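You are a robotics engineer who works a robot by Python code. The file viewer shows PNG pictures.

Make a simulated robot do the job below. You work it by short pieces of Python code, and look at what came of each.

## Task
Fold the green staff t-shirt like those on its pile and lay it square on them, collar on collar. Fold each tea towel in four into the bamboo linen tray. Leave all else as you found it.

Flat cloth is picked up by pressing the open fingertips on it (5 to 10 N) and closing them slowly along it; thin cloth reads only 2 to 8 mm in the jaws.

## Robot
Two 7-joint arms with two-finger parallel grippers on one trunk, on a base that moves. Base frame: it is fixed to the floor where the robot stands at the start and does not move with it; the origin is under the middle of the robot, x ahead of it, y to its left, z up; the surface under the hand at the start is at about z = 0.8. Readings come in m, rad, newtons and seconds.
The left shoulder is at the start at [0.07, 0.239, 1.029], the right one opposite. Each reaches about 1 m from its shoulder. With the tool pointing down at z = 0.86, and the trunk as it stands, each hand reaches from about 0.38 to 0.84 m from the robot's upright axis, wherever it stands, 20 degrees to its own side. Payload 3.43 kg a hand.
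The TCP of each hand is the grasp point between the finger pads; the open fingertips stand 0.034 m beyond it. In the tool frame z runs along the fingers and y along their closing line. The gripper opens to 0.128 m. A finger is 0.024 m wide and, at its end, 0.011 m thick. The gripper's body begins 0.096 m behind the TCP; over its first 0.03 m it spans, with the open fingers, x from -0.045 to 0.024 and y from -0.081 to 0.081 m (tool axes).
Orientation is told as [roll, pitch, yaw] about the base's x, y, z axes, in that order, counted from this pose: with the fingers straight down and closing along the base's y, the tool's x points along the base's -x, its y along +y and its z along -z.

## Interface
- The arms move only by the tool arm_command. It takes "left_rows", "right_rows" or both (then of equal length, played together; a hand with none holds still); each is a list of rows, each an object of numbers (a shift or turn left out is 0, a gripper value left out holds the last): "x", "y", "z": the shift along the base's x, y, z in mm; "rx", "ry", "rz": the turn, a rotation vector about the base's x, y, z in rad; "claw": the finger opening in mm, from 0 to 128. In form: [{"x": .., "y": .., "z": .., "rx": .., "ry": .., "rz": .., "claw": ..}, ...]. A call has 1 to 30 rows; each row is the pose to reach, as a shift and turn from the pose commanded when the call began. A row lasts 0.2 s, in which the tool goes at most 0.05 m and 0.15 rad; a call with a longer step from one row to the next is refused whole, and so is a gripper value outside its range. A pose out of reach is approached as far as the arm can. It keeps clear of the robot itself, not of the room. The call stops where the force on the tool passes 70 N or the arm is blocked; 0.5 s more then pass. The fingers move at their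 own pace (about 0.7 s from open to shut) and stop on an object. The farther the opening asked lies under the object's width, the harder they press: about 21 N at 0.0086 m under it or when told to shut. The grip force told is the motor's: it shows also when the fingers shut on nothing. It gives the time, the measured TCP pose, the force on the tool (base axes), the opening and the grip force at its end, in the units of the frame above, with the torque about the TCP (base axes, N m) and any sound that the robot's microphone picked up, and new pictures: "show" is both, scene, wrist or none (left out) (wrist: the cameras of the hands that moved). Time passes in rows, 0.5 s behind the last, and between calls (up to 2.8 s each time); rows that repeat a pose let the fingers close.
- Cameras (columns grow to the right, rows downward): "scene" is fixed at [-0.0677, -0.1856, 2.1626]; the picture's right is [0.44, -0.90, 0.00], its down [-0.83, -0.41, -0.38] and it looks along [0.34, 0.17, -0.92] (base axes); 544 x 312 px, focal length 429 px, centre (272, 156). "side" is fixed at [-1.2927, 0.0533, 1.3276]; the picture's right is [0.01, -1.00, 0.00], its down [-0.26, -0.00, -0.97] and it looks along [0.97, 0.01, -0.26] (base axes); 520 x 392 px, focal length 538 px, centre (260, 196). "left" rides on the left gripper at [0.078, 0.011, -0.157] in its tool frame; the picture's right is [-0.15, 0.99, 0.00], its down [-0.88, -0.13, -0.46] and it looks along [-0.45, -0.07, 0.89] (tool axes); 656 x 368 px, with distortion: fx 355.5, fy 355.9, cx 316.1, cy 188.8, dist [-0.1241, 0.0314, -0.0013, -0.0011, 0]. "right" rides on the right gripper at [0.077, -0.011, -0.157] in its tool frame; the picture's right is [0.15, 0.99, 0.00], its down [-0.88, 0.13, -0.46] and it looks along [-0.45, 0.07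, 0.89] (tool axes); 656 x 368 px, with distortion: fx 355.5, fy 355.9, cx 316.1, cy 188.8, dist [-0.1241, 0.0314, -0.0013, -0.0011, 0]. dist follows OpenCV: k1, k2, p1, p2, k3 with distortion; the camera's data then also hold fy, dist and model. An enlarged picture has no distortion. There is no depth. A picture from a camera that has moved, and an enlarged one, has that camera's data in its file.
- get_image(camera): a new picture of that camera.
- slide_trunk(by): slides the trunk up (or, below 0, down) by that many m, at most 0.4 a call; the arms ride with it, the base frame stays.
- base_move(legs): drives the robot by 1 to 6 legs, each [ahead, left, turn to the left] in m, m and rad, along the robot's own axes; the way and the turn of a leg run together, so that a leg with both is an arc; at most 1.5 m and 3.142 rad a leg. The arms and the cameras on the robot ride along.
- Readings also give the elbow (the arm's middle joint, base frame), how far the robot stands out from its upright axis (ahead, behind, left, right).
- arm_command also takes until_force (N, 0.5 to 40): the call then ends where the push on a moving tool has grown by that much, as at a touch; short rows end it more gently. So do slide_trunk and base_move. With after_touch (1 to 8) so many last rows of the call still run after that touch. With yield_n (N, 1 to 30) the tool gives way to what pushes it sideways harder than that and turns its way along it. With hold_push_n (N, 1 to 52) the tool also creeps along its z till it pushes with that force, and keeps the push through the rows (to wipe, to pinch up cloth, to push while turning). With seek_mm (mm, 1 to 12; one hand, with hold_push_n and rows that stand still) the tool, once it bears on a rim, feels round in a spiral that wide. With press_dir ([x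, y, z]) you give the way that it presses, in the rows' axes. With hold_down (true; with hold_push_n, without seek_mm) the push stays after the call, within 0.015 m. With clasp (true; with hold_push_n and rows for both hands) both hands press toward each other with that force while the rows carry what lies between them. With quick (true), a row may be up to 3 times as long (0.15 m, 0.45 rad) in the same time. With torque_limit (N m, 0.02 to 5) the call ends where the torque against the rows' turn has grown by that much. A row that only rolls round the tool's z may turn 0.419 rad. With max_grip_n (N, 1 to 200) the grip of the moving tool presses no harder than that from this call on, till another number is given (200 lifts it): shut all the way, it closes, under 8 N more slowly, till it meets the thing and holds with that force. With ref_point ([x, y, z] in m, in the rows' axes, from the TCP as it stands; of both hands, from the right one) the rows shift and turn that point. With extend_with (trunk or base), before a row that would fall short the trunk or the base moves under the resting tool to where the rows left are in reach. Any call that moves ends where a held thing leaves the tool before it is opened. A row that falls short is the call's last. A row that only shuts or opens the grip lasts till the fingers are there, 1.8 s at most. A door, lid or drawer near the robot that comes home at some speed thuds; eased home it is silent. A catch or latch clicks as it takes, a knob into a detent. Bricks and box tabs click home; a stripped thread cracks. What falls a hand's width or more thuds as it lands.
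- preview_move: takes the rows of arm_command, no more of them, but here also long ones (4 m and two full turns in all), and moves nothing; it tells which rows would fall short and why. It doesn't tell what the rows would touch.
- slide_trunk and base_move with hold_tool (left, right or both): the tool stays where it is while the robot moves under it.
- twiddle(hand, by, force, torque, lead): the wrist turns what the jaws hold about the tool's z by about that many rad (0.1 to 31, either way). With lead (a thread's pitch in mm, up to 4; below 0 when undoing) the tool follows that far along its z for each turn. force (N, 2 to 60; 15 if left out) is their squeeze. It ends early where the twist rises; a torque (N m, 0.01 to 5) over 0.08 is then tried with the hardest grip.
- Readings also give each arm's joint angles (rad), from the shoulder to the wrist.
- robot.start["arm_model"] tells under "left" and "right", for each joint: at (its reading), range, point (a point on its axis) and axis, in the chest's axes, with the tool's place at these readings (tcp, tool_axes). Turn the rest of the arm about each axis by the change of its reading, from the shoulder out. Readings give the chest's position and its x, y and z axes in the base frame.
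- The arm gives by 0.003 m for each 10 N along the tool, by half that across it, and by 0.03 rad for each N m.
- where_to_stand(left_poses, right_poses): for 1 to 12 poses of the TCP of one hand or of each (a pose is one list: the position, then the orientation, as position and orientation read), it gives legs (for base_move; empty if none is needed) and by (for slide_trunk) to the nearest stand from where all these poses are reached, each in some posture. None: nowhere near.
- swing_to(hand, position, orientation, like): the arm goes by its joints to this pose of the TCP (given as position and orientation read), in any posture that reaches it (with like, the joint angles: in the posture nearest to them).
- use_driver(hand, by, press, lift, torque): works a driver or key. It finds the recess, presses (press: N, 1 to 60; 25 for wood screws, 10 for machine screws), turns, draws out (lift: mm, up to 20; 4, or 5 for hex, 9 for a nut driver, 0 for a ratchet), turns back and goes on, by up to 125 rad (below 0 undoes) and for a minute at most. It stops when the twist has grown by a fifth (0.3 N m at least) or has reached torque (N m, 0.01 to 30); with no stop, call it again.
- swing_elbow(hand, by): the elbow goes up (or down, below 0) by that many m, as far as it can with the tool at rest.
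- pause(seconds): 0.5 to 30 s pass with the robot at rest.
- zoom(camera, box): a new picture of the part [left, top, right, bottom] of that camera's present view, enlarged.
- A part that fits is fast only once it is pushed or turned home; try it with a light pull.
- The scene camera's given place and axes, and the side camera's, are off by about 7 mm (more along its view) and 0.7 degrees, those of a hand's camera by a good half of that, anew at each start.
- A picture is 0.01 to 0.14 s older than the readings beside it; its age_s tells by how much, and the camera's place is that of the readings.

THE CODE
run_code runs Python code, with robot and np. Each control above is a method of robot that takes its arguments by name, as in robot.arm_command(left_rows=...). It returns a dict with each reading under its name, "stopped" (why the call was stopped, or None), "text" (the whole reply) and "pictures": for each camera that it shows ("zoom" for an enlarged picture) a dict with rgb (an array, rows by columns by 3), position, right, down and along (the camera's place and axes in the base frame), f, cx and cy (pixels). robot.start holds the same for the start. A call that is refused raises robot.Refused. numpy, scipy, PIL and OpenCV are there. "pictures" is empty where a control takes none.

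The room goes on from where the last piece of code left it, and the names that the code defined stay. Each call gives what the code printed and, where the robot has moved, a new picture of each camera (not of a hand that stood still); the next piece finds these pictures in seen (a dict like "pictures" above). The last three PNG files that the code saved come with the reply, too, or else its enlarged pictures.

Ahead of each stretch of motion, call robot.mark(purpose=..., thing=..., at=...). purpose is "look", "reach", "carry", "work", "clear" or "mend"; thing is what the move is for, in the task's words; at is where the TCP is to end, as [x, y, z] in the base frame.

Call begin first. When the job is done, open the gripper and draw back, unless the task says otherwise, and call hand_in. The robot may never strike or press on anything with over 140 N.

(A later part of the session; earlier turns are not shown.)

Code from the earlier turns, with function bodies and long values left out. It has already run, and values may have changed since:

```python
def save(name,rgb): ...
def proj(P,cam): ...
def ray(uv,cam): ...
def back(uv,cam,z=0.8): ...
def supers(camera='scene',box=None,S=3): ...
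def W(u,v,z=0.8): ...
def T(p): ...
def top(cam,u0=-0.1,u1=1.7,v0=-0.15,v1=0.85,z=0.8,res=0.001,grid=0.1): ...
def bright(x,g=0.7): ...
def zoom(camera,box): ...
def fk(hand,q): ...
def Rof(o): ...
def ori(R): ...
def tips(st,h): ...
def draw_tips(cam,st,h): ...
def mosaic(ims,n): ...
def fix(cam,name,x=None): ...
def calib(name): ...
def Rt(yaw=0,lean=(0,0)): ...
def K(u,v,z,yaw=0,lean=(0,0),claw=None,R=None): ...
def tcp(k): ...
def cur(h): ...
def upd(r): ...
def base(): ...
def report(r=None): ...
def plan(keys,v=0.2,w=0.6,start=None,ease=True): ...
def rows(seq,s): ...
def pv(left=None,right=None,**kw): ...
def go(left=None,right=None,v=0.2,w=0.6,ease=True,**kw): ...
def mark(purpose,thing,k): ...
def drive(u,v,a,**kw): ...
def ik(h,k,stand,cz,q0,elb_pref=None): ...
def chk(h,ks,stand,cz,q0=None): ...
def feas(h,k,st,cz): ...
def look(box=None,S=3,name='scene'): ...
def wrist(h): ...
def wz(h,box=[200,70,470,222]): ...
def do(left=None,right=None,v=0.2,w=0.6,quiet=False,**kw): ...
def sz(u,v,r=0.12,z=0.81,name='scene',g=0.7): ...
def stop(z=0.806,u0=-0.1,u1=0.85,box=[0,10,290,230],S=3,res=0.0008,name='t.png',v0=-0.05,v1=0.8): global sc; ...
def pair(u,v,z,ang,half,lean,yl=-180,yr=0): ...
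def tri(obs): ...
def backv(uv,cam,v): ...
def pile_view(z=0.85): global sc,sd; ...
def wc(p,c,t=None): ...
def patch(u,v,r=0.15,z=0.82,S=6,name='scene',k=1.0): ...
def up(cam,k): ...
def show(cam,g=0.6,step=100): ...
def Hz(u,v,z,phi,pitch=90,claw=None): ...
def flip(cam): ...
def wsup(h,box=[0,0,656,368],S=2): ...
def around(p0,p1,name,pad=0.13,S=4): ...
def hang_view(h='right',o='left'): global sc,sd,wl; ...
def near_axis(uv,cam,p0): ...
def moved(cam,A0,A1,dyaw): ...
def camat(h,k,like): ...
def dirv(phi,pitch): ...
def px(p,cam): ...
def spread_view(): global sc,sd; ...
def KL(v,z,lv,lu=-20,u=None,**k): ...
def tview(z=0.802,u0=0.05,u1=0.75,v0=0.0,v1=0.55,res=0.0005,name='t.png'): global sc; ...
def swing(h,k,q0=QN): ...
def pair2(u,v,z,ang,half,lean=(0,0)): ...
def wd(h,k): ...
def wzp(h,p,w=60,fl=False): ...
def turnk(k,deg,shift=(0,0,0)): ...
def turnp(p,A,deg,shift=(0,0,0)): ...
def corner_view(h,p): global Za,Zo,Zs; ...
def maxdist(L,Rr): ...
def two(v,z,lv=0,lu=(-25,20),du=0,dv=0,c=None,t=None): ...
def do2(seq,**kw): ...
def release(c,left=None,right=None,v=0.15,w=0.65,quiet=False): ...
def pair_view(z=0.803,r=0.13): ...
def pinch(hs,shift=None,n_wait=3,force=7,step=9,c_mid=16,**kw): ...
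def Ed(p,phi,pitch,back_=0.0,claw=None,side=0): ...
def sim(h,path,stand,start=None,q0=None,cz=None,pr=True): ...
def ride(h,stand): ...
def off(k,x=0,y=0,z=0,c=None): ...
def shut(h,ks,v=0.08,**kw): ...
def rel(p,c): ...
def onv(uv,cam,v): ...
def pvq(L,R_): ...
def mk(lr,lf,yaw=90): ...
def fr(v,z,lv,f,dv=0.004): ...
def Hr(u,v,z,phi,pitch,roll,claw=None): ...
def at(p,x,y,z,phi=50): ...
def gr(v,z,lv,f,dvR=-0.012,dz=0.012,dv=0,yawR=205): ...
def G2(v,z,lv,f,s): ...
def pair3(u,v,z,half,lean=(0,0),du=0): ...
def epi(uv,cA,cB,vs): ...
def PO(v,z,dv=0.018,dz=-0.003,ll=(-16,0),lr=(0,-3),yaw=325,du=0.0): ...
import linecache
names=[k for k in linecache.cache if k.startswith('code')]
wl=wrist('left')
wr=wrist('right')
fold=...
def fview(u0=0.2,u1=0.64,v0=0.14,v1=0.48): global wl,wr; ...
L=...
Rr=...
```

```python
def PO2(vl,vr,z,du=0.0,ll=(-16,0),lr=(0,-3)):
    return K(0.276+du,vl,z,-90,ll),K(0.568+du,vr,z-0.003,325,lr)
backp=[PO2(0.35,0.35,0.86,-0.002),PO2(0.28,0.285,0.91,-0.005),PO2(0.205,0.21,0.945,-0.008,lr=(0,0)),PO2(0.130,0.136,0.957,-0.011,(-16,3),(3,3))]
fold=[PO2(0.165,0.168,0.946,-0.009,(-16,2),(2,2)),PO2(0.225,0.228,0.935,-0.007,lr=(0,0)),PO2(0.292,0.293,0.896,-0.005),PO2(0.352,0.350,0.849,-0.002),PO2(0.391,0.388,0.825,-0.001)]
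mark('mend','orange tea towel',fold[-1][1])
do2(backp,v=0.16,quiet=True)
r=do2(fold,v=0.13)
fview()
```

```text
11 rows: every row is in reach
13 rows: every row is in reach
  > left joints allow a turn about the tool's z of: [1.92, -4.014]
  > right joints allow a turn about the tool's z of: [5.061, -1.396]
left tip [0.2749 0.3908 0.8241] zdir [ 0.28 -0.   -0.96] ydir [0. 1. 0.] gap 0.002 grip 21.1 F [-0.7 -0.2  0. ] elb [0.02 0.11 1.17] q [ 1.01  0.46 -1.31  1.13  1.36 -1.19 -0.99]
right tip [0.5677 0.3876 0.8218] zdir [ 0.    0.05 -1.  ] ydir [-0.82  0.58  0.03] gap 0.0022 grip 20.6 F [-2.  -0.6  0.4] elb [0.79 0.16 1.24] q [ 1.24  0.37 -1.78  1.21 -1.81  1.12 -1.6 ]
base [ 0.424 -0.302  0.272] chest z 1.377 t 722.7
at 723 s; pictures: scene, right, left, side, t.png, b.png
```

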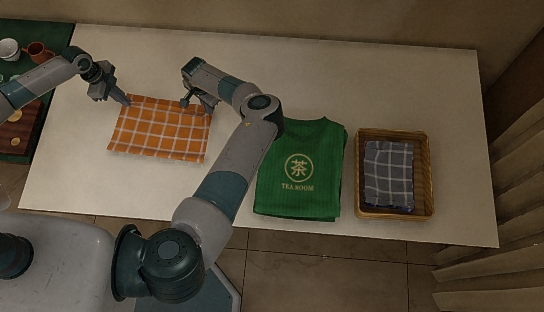

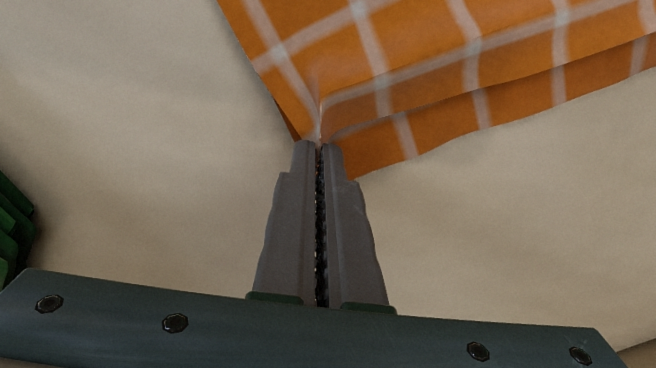

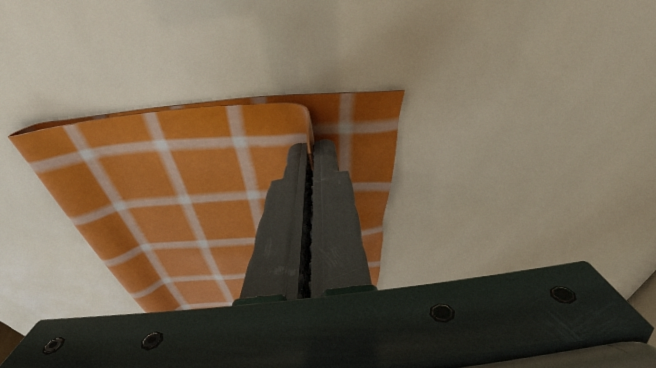

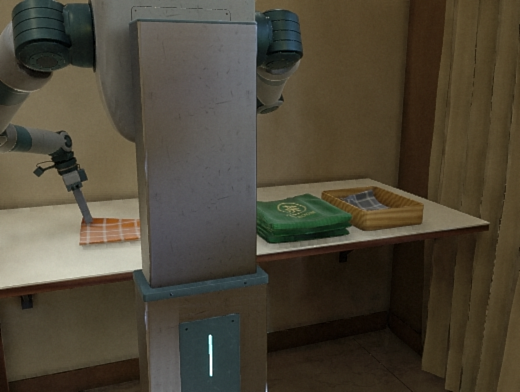

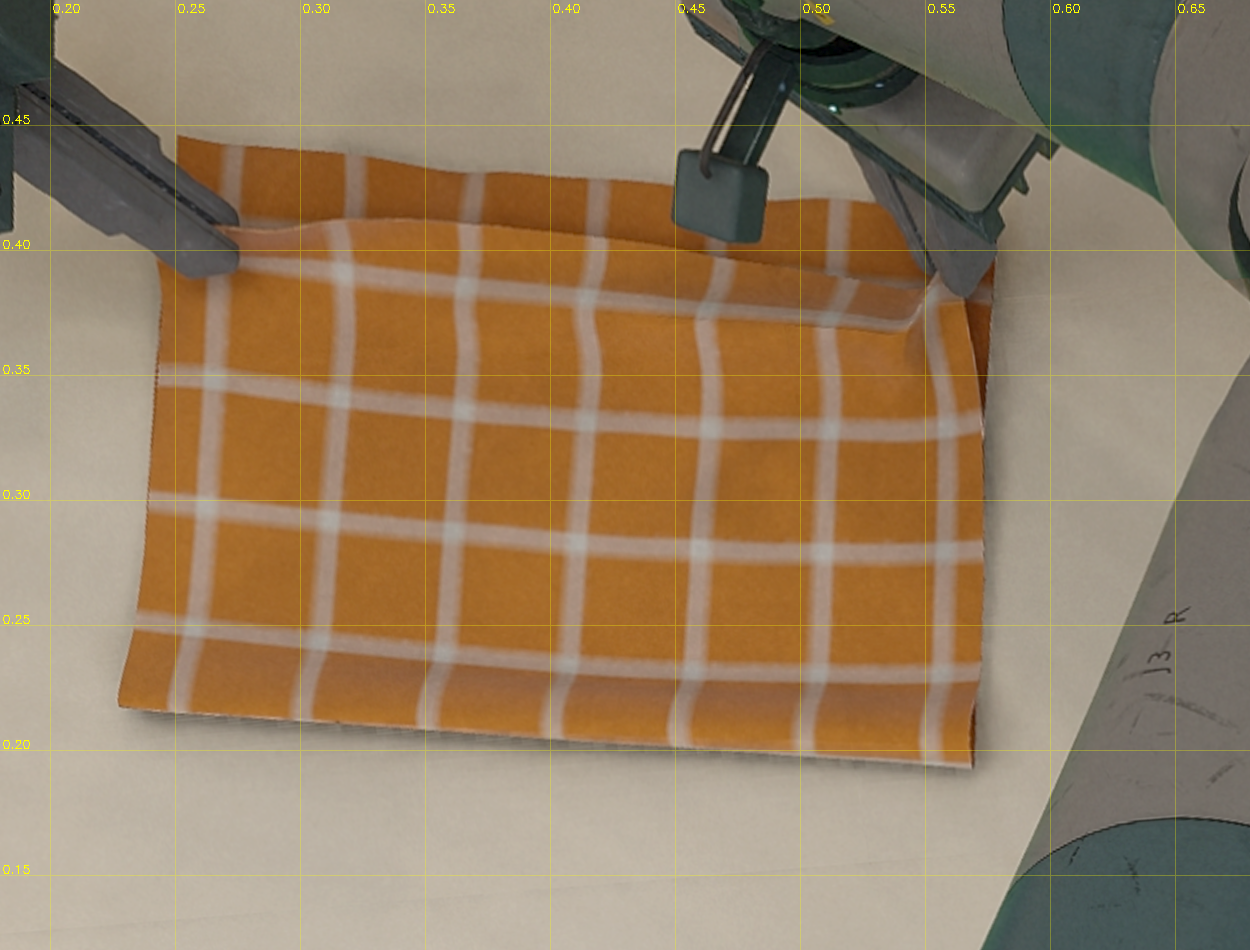

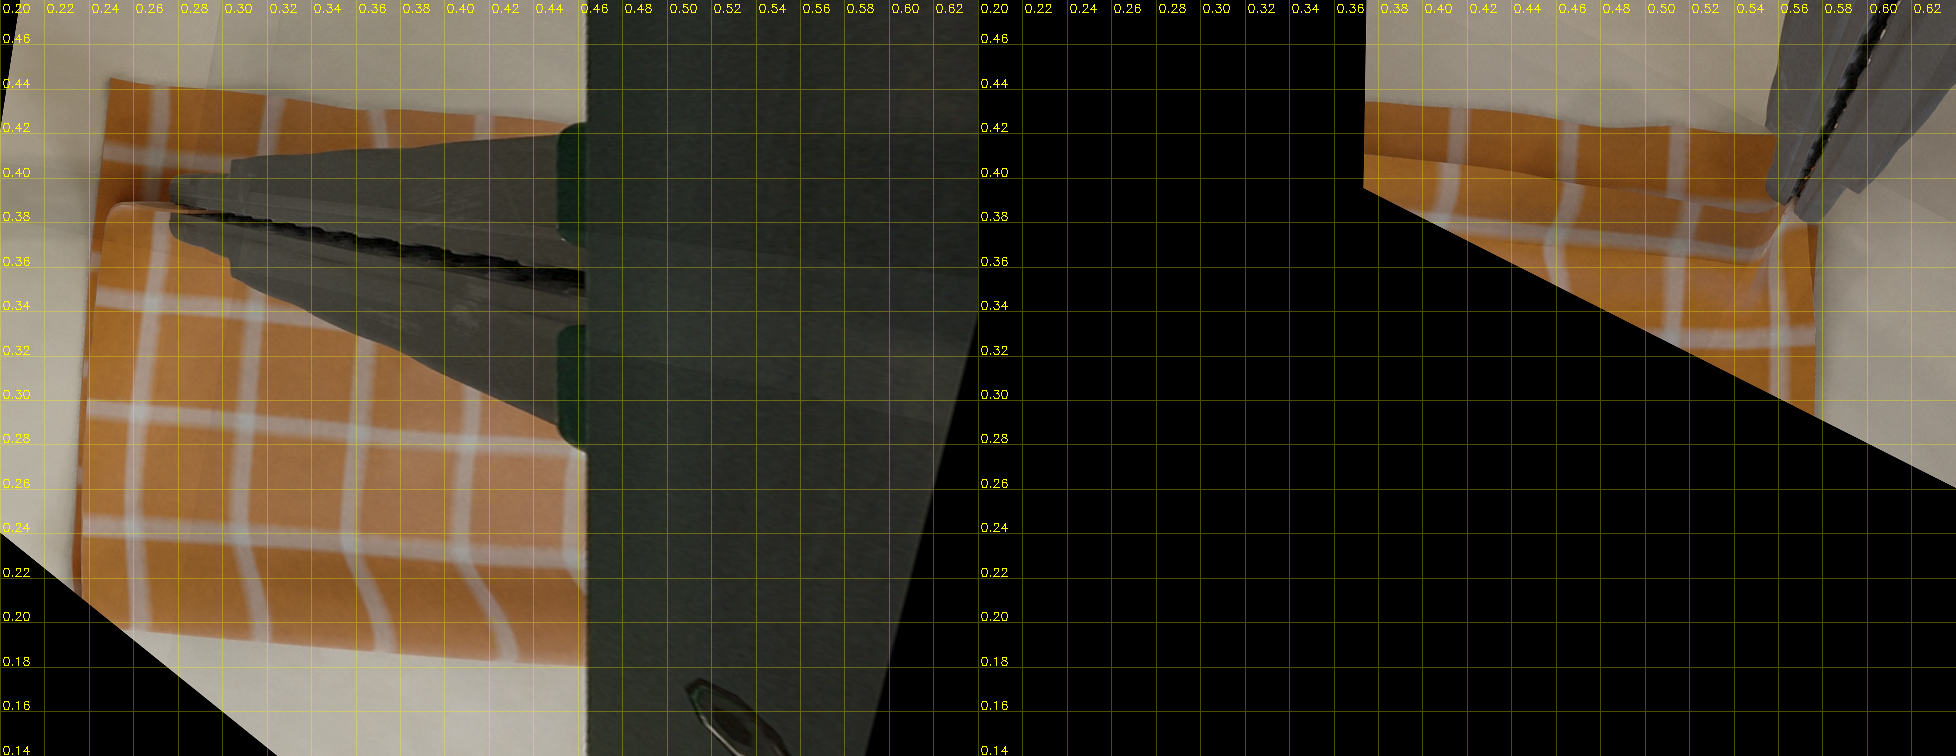

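```python
seq=[PO2(0.388,0.385,0.845),PO2(0.383,0.382,0.868),PO2(0.394,0.386,0.846),PO2(0.399,0.389,0.825)]
L=[a for a,b in seq]
Rr=[K(0.568,0.386,0.826,325,(0,-3)),K(0.568,0.384,0.832,325,(0,-3)),K(0.568,0.387,0.827,325,(0,-3)),K(0.569,0.3895,0.821,325,(0,-3))]
mark('work','orange tea towel',Rr[-1])
r=do(L,Rr,v=0.08)
fview()
```

```text
7 rows: every row is in reach
  > left joints allow a turn about the tool's z of: [1.92, -4.712]
  > right joints allow a turn about the tool's z of: [5.061, -1.396]
left tip [0.2755 0.3998 0.8252] zdir [ 0.27 -0.   -0.96] ydir [ 0.  1. -0.] gap 0.002 grip 21.6 F [-0.8 -0.1  0.1] elb [0.03 0.11 1.17] q [ 1.01  0.43 -1.29  1.08  1.35 -1.21 -1.01]
right tip [0.5692 0.3897 0.8209] zdir [-0.    0.05 -1.  ] ydir [-0.82  0.58  0.03] gap 0.0022 grip 21.0 F [-2.2 -0.3  0.7] elb [0.79 0.16 1.24] q [ 1.23  0.37 -1.78  1.2  -1.81  1.12 -1.6 ]
base [ 0.424 -0.302  0.272] chest z 1.377 t 724.6
at 725 s; pictures: scene, left, side, t.png, b.png
```

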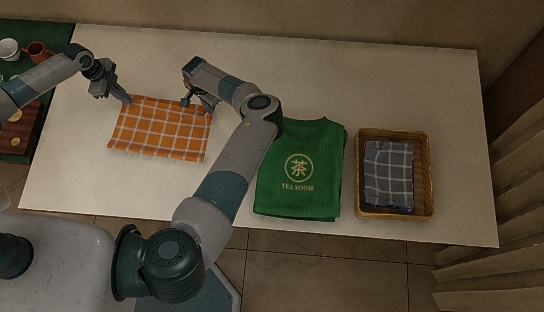

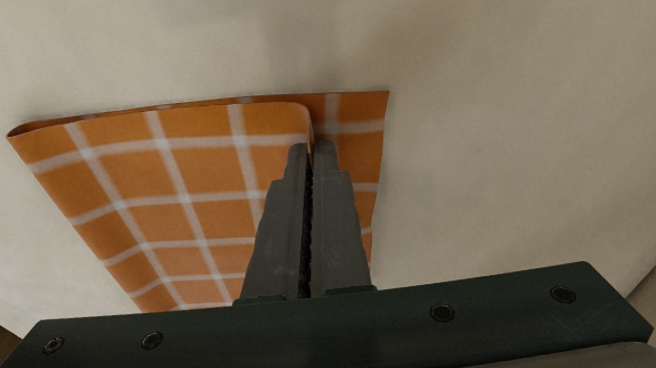

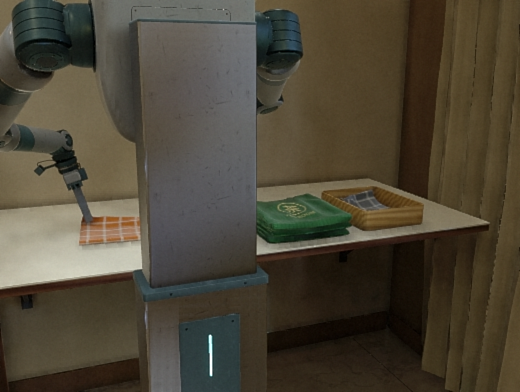

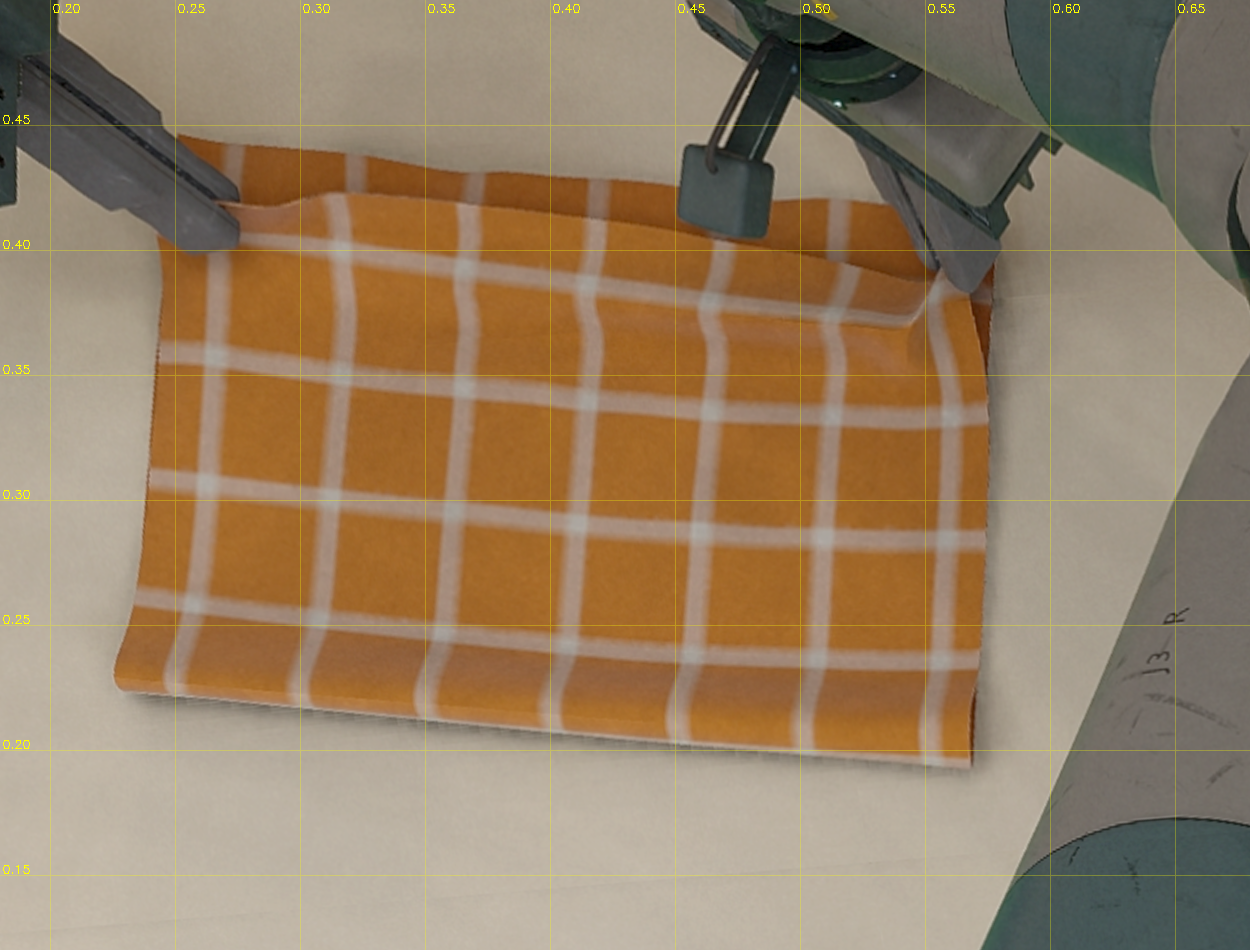

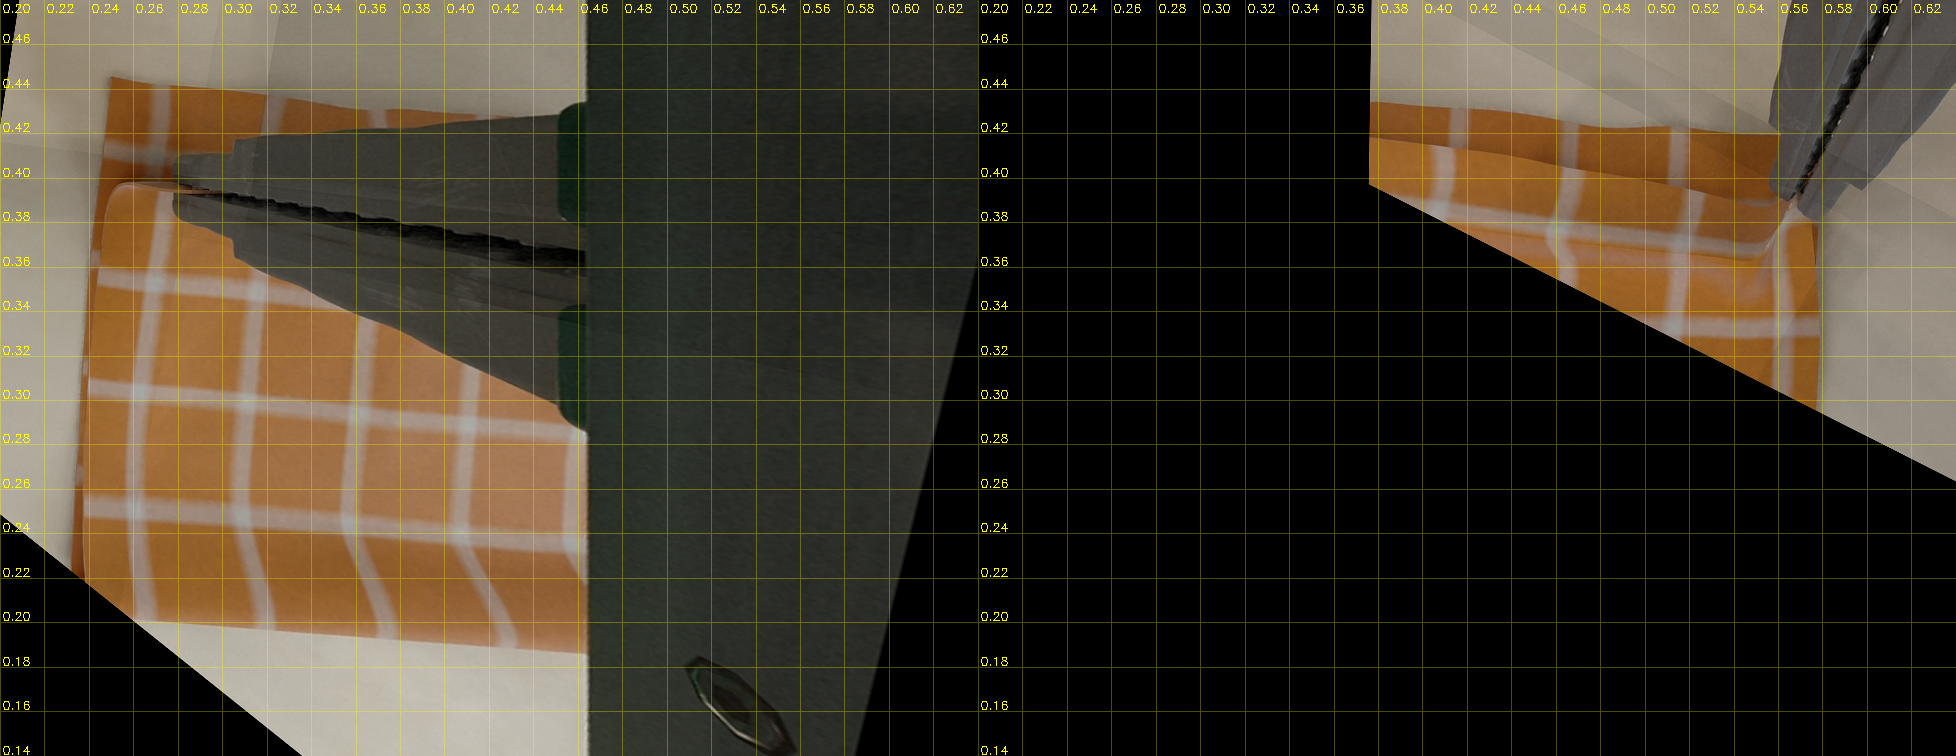

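```python
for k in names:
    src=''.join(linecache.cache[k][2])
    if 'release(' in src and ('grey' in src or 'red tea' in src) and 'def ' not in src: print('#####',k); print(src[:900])
L=[K(0.273,0.418,0.822,-90,(-16,0)),K(0.270,0.440,0.826,-90,(-16,0)),K(0.268,0.447,0.86,-88,(-14,0),25),K(0.30,0.33,0.905,-50,(-8,0),55),K(0.400,0.219,0.87,-4.5,(0,0),72)]
Rr=[K(0.574,0.397,0.824,325,(0,-3)),K(0.582,0.410,0.838,325,(0,-3)),K(0.585,0.418,0.868,320,(0,-3),25),K(0.53,0.43,0.905,245,(0,-2),55),K(0.416,0.429,0.87,175.5,(0,0),72)]
L2=L+[K(0.402,0.218,0.80,-4.5)]; R2=Rr+[K(0.4145,0.428,0.795,175.5)]
sim('left',L2,base()); sim('right',R2,base()); pv(L2,R2)
```

```text
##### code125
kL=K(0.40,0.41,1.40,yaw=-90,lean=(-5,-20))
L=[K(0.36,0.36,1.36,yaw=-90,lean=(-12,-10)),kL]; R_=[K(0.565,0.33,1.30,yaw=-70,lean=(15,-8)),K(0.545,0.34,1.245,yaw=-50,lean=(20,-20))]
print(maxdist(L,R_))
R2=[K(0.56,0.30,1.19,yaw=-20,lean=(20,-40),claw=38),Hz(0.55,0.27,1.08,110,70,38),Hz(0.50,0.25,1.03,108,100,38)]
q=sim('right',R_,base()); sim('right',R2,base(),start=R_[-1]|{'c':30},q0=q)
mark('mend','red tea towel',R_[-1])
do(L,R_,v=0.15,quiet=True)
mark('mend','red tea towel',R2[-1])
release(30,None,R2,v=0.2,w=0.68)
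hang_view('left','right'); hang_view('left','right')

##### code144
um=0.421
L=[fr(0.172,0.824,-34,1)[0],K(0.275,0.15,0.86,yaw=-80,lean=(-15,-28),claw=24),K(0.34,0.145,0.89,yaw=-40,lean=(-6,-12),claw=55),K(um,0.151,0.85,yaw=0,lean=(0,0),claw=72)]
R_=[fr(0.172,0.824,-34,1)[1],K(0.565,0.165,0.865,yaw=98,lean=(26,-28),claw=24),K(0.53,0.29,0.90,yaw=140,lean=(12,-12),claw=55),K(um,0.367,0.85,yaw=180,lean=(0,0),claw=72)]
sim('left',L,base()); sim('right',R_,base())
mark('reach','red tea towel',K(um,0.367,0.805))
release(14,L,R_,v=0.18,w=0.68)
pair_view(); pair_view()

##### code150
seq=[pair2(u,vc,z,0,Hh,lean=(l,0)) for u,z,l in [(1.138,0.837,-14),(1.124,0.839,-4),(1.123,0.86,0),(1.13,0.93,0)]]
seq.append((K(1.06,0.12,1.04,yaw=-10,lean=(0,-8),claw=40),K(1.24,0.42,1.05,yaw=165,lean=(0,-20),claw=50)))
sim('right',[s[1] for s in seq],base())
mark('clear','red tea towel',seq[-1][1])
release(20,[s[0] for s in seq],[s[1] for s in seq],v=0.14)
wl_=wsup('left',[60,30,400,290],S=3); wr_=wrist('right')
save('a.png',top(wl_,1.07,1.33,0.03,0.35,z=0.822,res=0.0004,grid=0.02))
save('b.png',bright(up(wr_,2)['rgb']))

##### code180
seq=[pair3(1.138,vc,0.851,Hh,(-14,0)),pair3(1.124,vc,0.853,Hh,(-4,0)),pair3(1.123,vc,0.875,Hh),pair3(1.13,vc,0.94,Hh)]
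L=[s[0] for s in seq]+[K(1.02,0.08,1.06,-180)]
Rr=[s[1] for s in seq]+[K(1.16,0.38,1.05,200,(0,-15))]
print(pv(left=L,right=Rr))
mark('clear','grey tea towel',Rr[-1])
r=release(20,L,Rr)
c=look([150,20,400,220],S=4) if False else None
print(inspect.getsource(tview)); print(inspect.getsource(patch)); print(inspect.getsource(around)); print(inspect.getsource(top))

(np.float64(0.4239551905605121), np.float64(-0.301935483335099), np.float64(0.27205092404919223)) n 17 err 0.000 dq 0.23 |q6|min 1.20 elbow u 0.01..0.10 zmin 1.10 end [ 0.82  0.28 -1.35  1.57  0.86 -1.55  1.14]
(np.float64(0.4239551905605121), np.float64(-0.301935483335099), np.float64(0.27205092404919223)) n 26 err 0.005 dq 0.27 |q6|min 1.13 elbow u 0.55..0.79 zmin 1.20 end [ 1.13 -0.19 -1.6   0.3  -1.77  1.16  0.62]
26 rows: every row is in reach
at 725 s; pictures: scene, side
```

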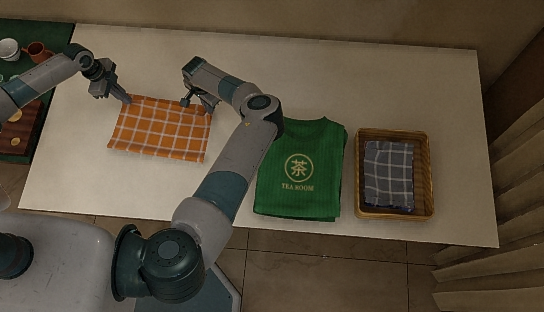

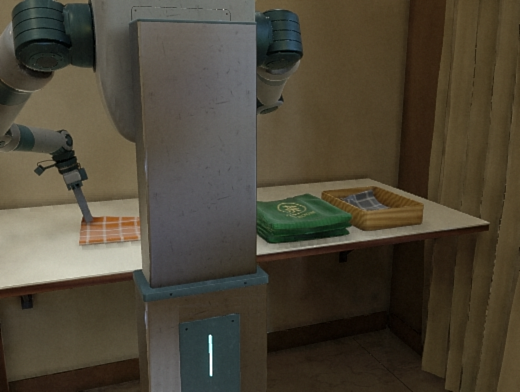

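```python
L[-1]=K(0.401,0.218,0.905,-4.5,(0,0),72); Rr[-1]=K(0.416,0.429,0.905,175.5,(0,0),72)
L[-2]=K(0.30,0.33,0.91,-50,(-8,0),55); Rr[-2]=K(0.54,0.43,0.91,245,(0,-2),55)
mark('reach','orange tea towel',K(0.4145,0.428,0.805,175.5))
r=release(15,L,Rr,v=0.18,w=0.68)
def pview():
    global wl,wr
    tview(u0=0.18,u1=0.68,v0=0.12,v1=0.50,res=0.0004)
    wl=wsup('left',S=2); wr=wsup('right',S=2)
    save('b.png',mosaic([top(wr,0.2,0.62,0.36,0.48,z=0.803,res=0.00025,grid=0.02),top(wl,0.2,0.62,0.16,0.28,z=0.806,res=0.00025,grid=0.02)],1))
pview(); pview()
```

```text
22 rows: every row is in reach
  > left joints allow a turn about the tool's z of: [4.538, -1.92]
  > right joints allow a turn about the tool's z of: [2.094, -3.84]
left tip [0.4002 0.2176 0.9055] zdir [-0.  0. -1.] ydir [-1.    0.08  0.  ] gap 0.073 grip 0.2 F [-1.4  0.2  0.4] elb [0.08 0.12 1.15] q [ 0.98  0.32 -1.35  1.8   1.02 -1.7   1.29]
right tip [0.4156 0.4285 0.9049] zdir [-0. -0. -1.] ydir [ 1.   -0.07 -0.  ] gap 0.0722 grip 0.1 F [-5.4 -1.4  0.7] elb [0.64 0.18 1.25] q [ 1.28  0.02 -1.58  0.82 -1.77  1.36  0.91]
base [ 0.424 -0.302  0.272] chest z 1.3761 t 731.1
at 731 s; pictures: scene, right, left, side, t.png, b.png
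```

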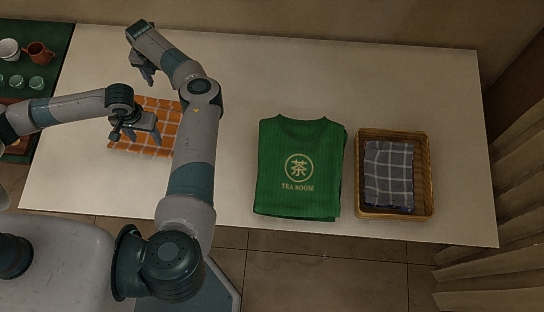

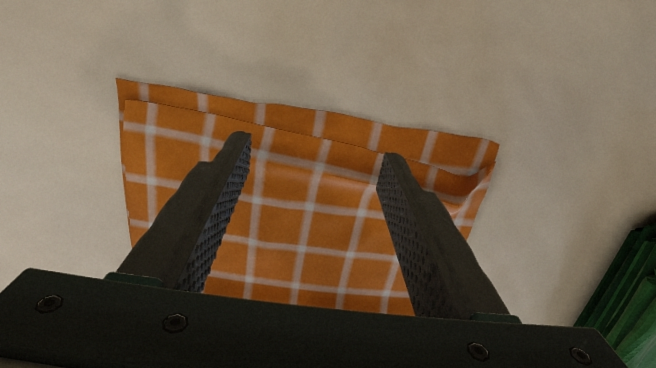

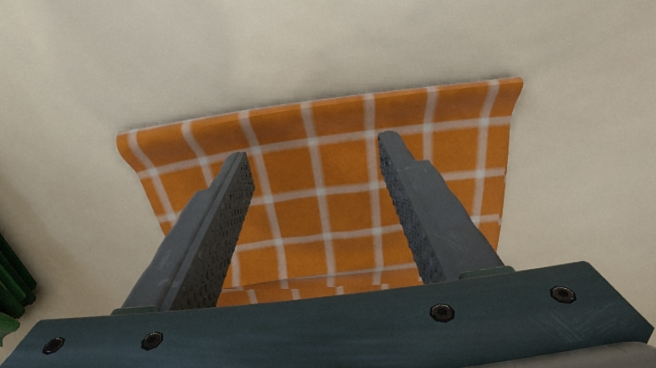

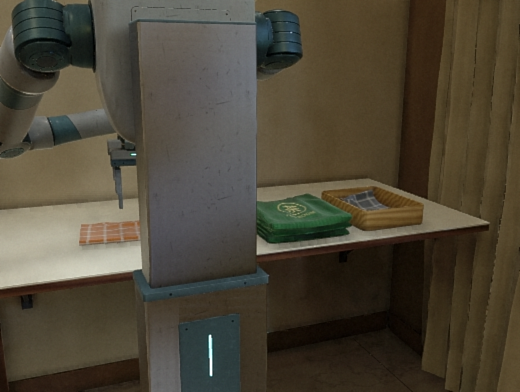

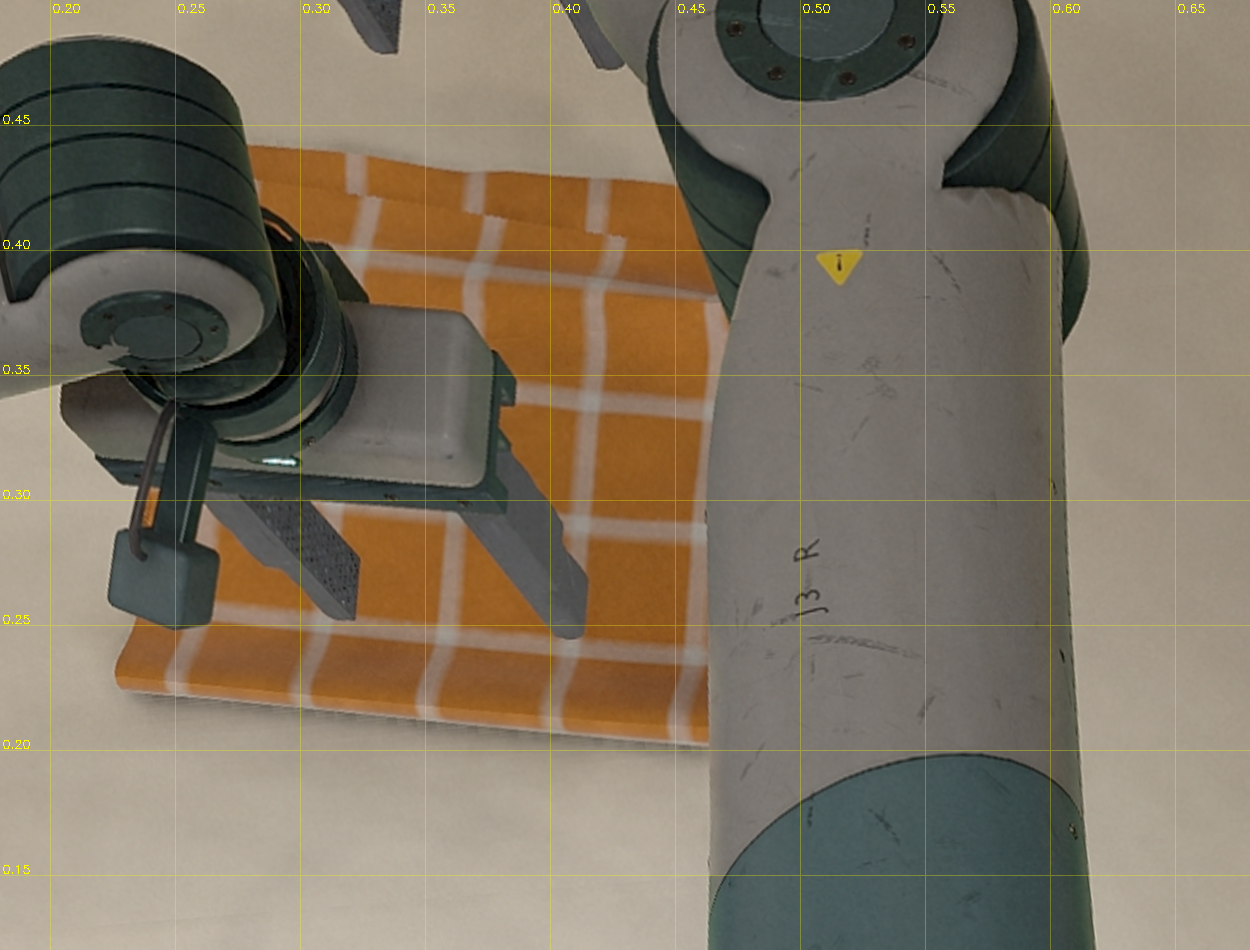

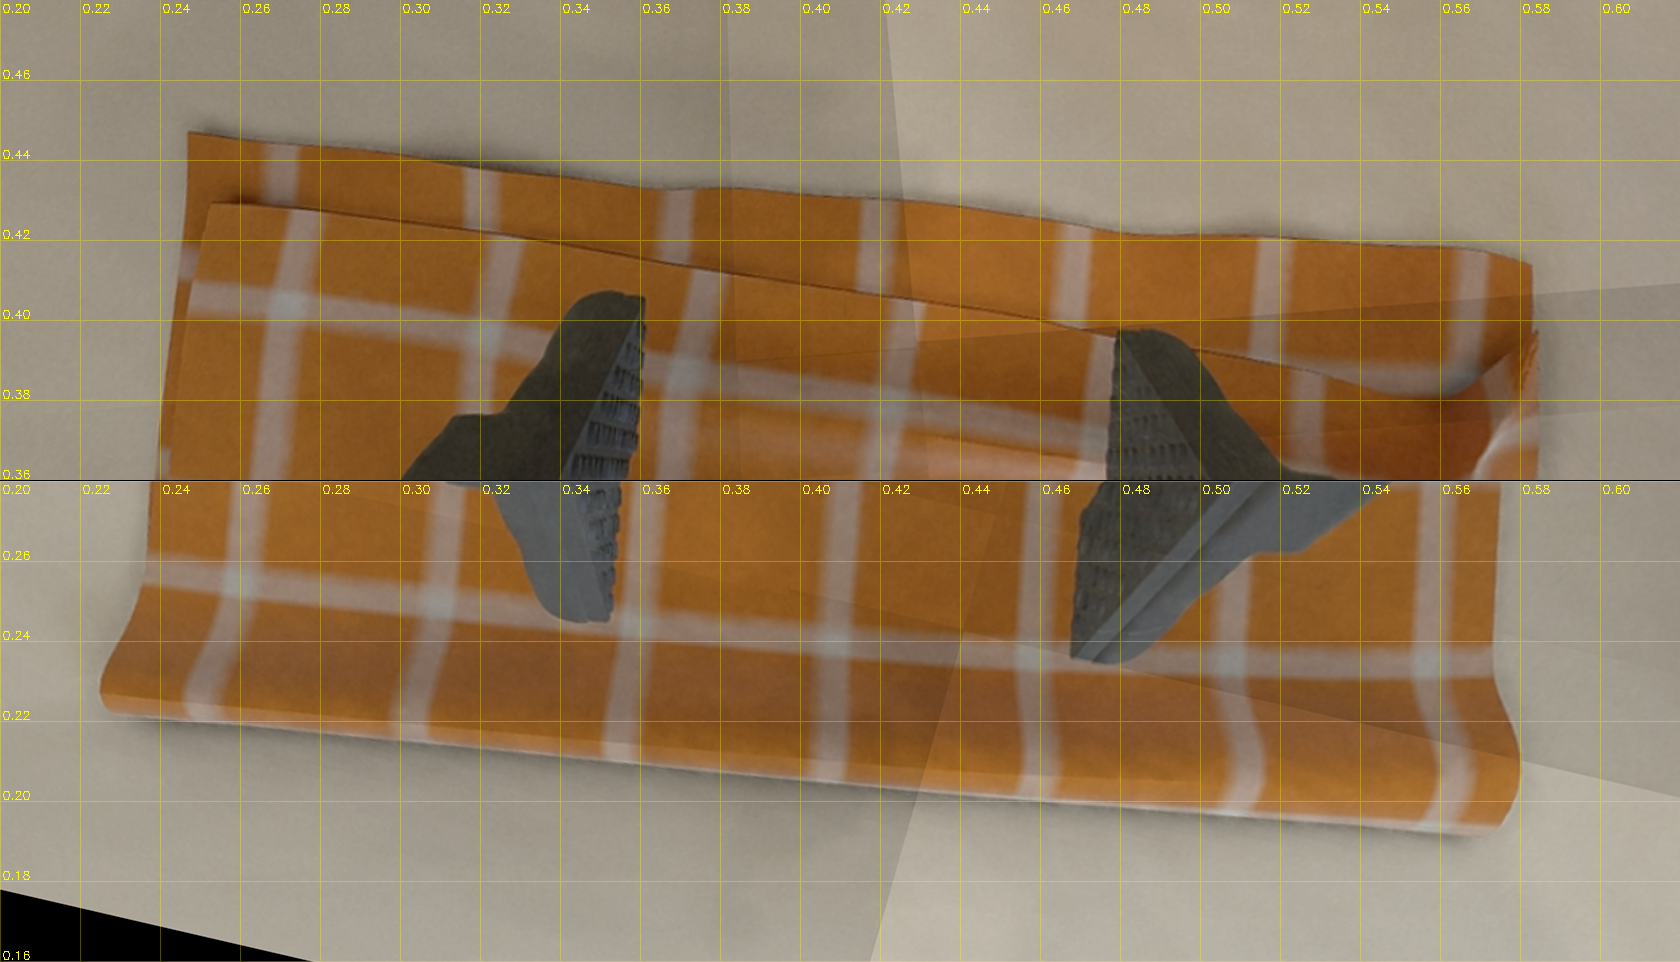

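```python
Z1=zoom('right',[380,110,540,250]); Z2=zoom('right',[230,100,430,230]); Z3=zoom('left',[190,220,440,330])
save('a.png',mosaic([show(Z1),show(Z2),show(Z3)],2))
```

```text
at 731 s; pictures: a.png
```

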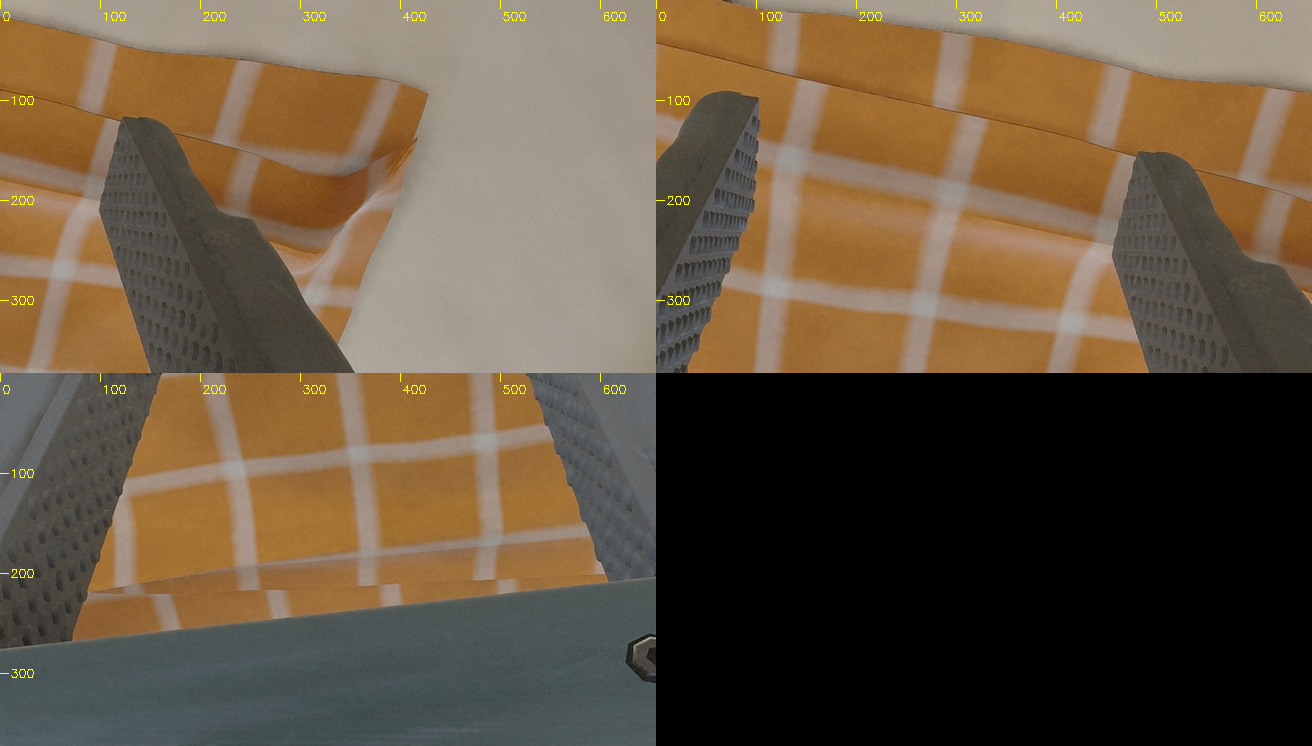

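```python
gL=K(0.4025,0.219,0.808,-4.5); gR=K(0.416,0.425,0.806,175.5)
mark('reach','orange tea towel',gR)
upd(robot.slide_trunk(by=-0.07))
do([gL],[gR],v=0.1,quiet=True)
mark('work','orange tea towel',gR)
r=pinch(['left','right'],force=7); report(r)
save('a.png',mosaic([wz('left',[170,30,470,200]),wz('right',[170,30,470,200])],2))
```

```text
3 rows: every row is in reach
  > left joints allow a turn about the tool's z of: [4.538, -2.094]
  > right joints allow a turn about the tool's z of: [2.094, -3.84]
left tip [0.4044 0.2195 0.8019] zdir [ 0.  0. -1.] ydir [-1.    0.07 -0.  ] gap 0.009 grip 4.0 F [-1.6 -0.1  6.2] elb [0.08 0.11 1.06] q [ 0.94  0.31 -1.36  1.74  0.97 -1.65  1.25]
right tip [0.4161 0.4251 0.802 ] zdir [-0. -0. -1.] ydir [ 1.   -0.08  0.  ] gap 0.0037 grip 20.7 F [-5.2 -3.1  7.9] elb [0.63 0.17 1.17] q [ 1.24 -0.01 -1.61  0.75 -1.77  1.31  0.88]
base [ 0.424 -0.302  0.272] chest z 1.3066 t 744.0
at 744 s; pictures: scene, right, left, side, a.png
```

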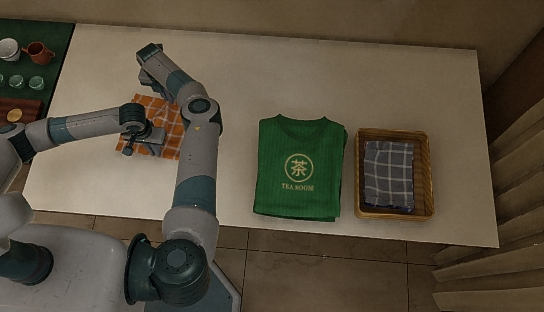

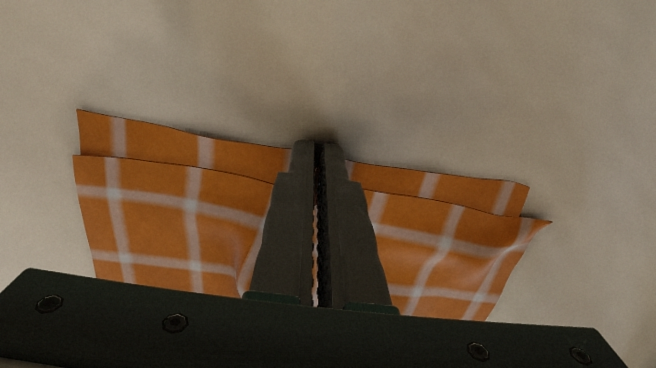

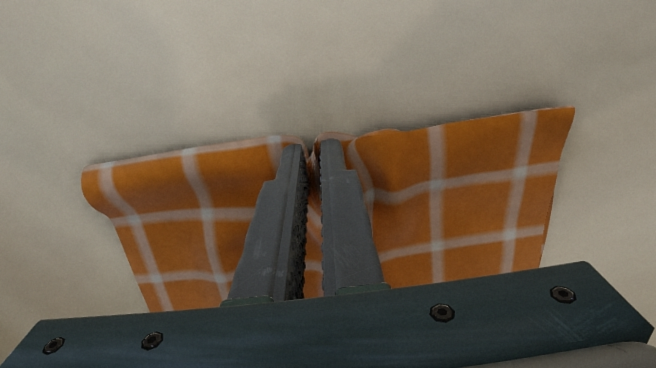

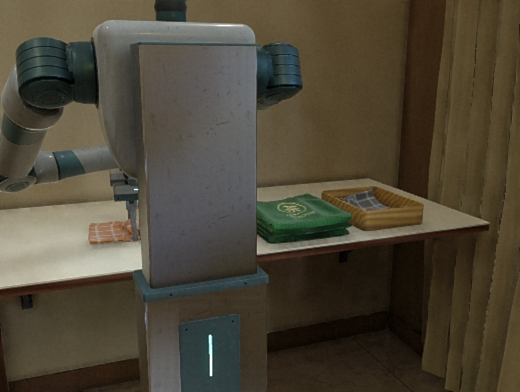

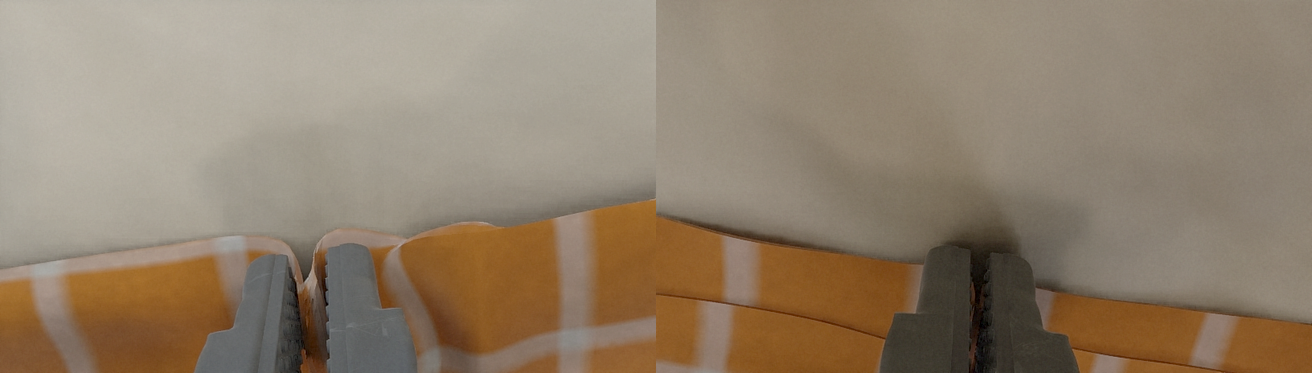

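```python
r=upd(robot.pause(seconds=0.5)); report(r)
save('a.png',mosaic([wz('left',[250,100,390,200]),wz('right',[250,100,390,200])],2))
```

```text
left tip [0.4043 0.2194 0.8019] zdir [ 0.  0. -1.] ydir [-1.    0.07 -0.  ] gap 0.009 grip 3.8 F [-1.1  0.5  7.1] elb [0.08 0.11 1.06] q [ 0.94  0.31 -1.36  1.74  0.97 -1.65  1.25]
right tip [0.4161 0.425  0.802 ] zdir [-0. -0. -1.] ydir [ 1.   -0.08  0.  ] gap 0.0037 grip 21.5 F [-5.2 -2.9  7.5] elb [0.63 0.17 1.17] q [ 1.24 -0.01 -1.61  0.75 -1.77  1.31  0.88]
base [ 0.424 -0.302  0.272] chest z 1.3066 t 744.5
at 745 s; pictures: scene, side, a.png
```

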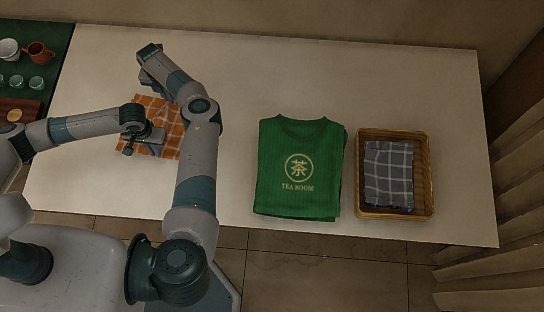

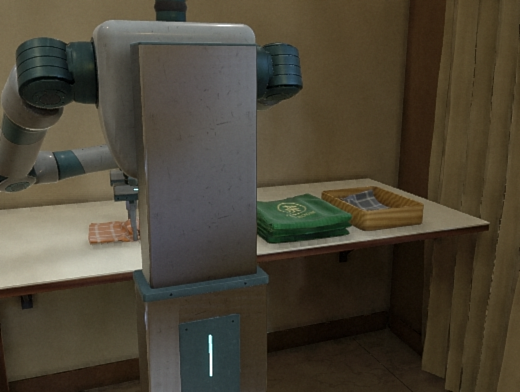

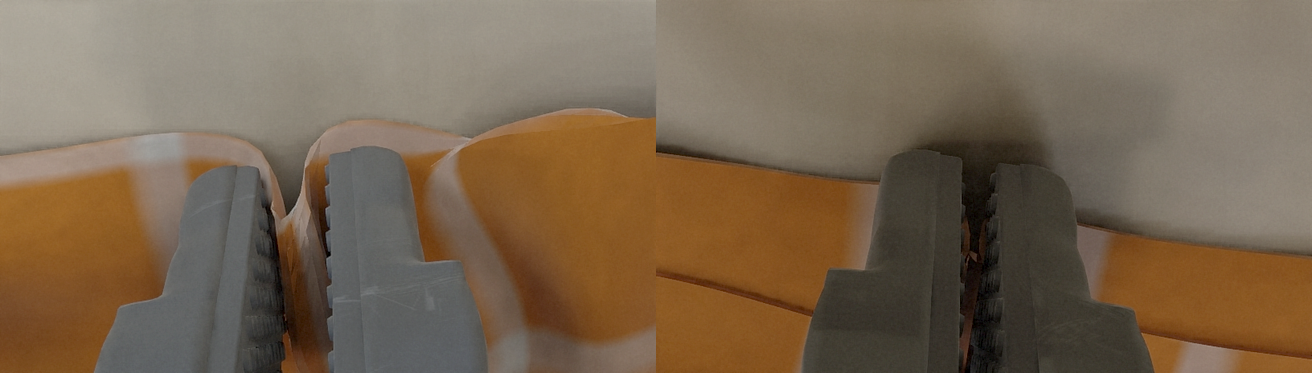

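```python
r=upd(robot.arm_command(left_rows=[dict(z=0.6,claw=0.),dict(z=1.2,claw=0.),dict(z=1.2,claw=0.)],right_rows=[dict(z=0.6),dict(z=1.2),dict(z=1.2)])); report(r)
save('a.png',mosaic([wz('left',[250,100,390,200]),wz('right',[250,100,390,200])],2))
```

```text
> left joints allow a turn about the tool's z of: [4.538, -2.094]
  > right joints allow a turn about the tool's z of: [2.094, -3.84]
left tip [0.4043 0.2194 0.802 ] zdir [ 0.  0. -1.] ydir [-1.    0.07 -0.  ] gap 0.0089 grip 3.4 F [-1.   0.4  5.1] elb [0.08 0.11 1.06] q [ 0.94  0.31 -1.36  1.74  0.97 -1.65  1.25]
right tip [0.4161 0.4249 0.8021] zdir [-0. -0. -1.] ydir [ 1.   -0.08 -0.  ] gap 0.0037 grip 21.2 F [-6.  -0.9  5.4] elb [0.63 0.17 1.17] q [ 1.25 -0.   -1.62  0.76 -1.77  1.31  0.89]
base [ 0.424 -0.302  0.272] chest z 1.3065 t 745.2
at 745 s; pictures: scene, side, a.png
```

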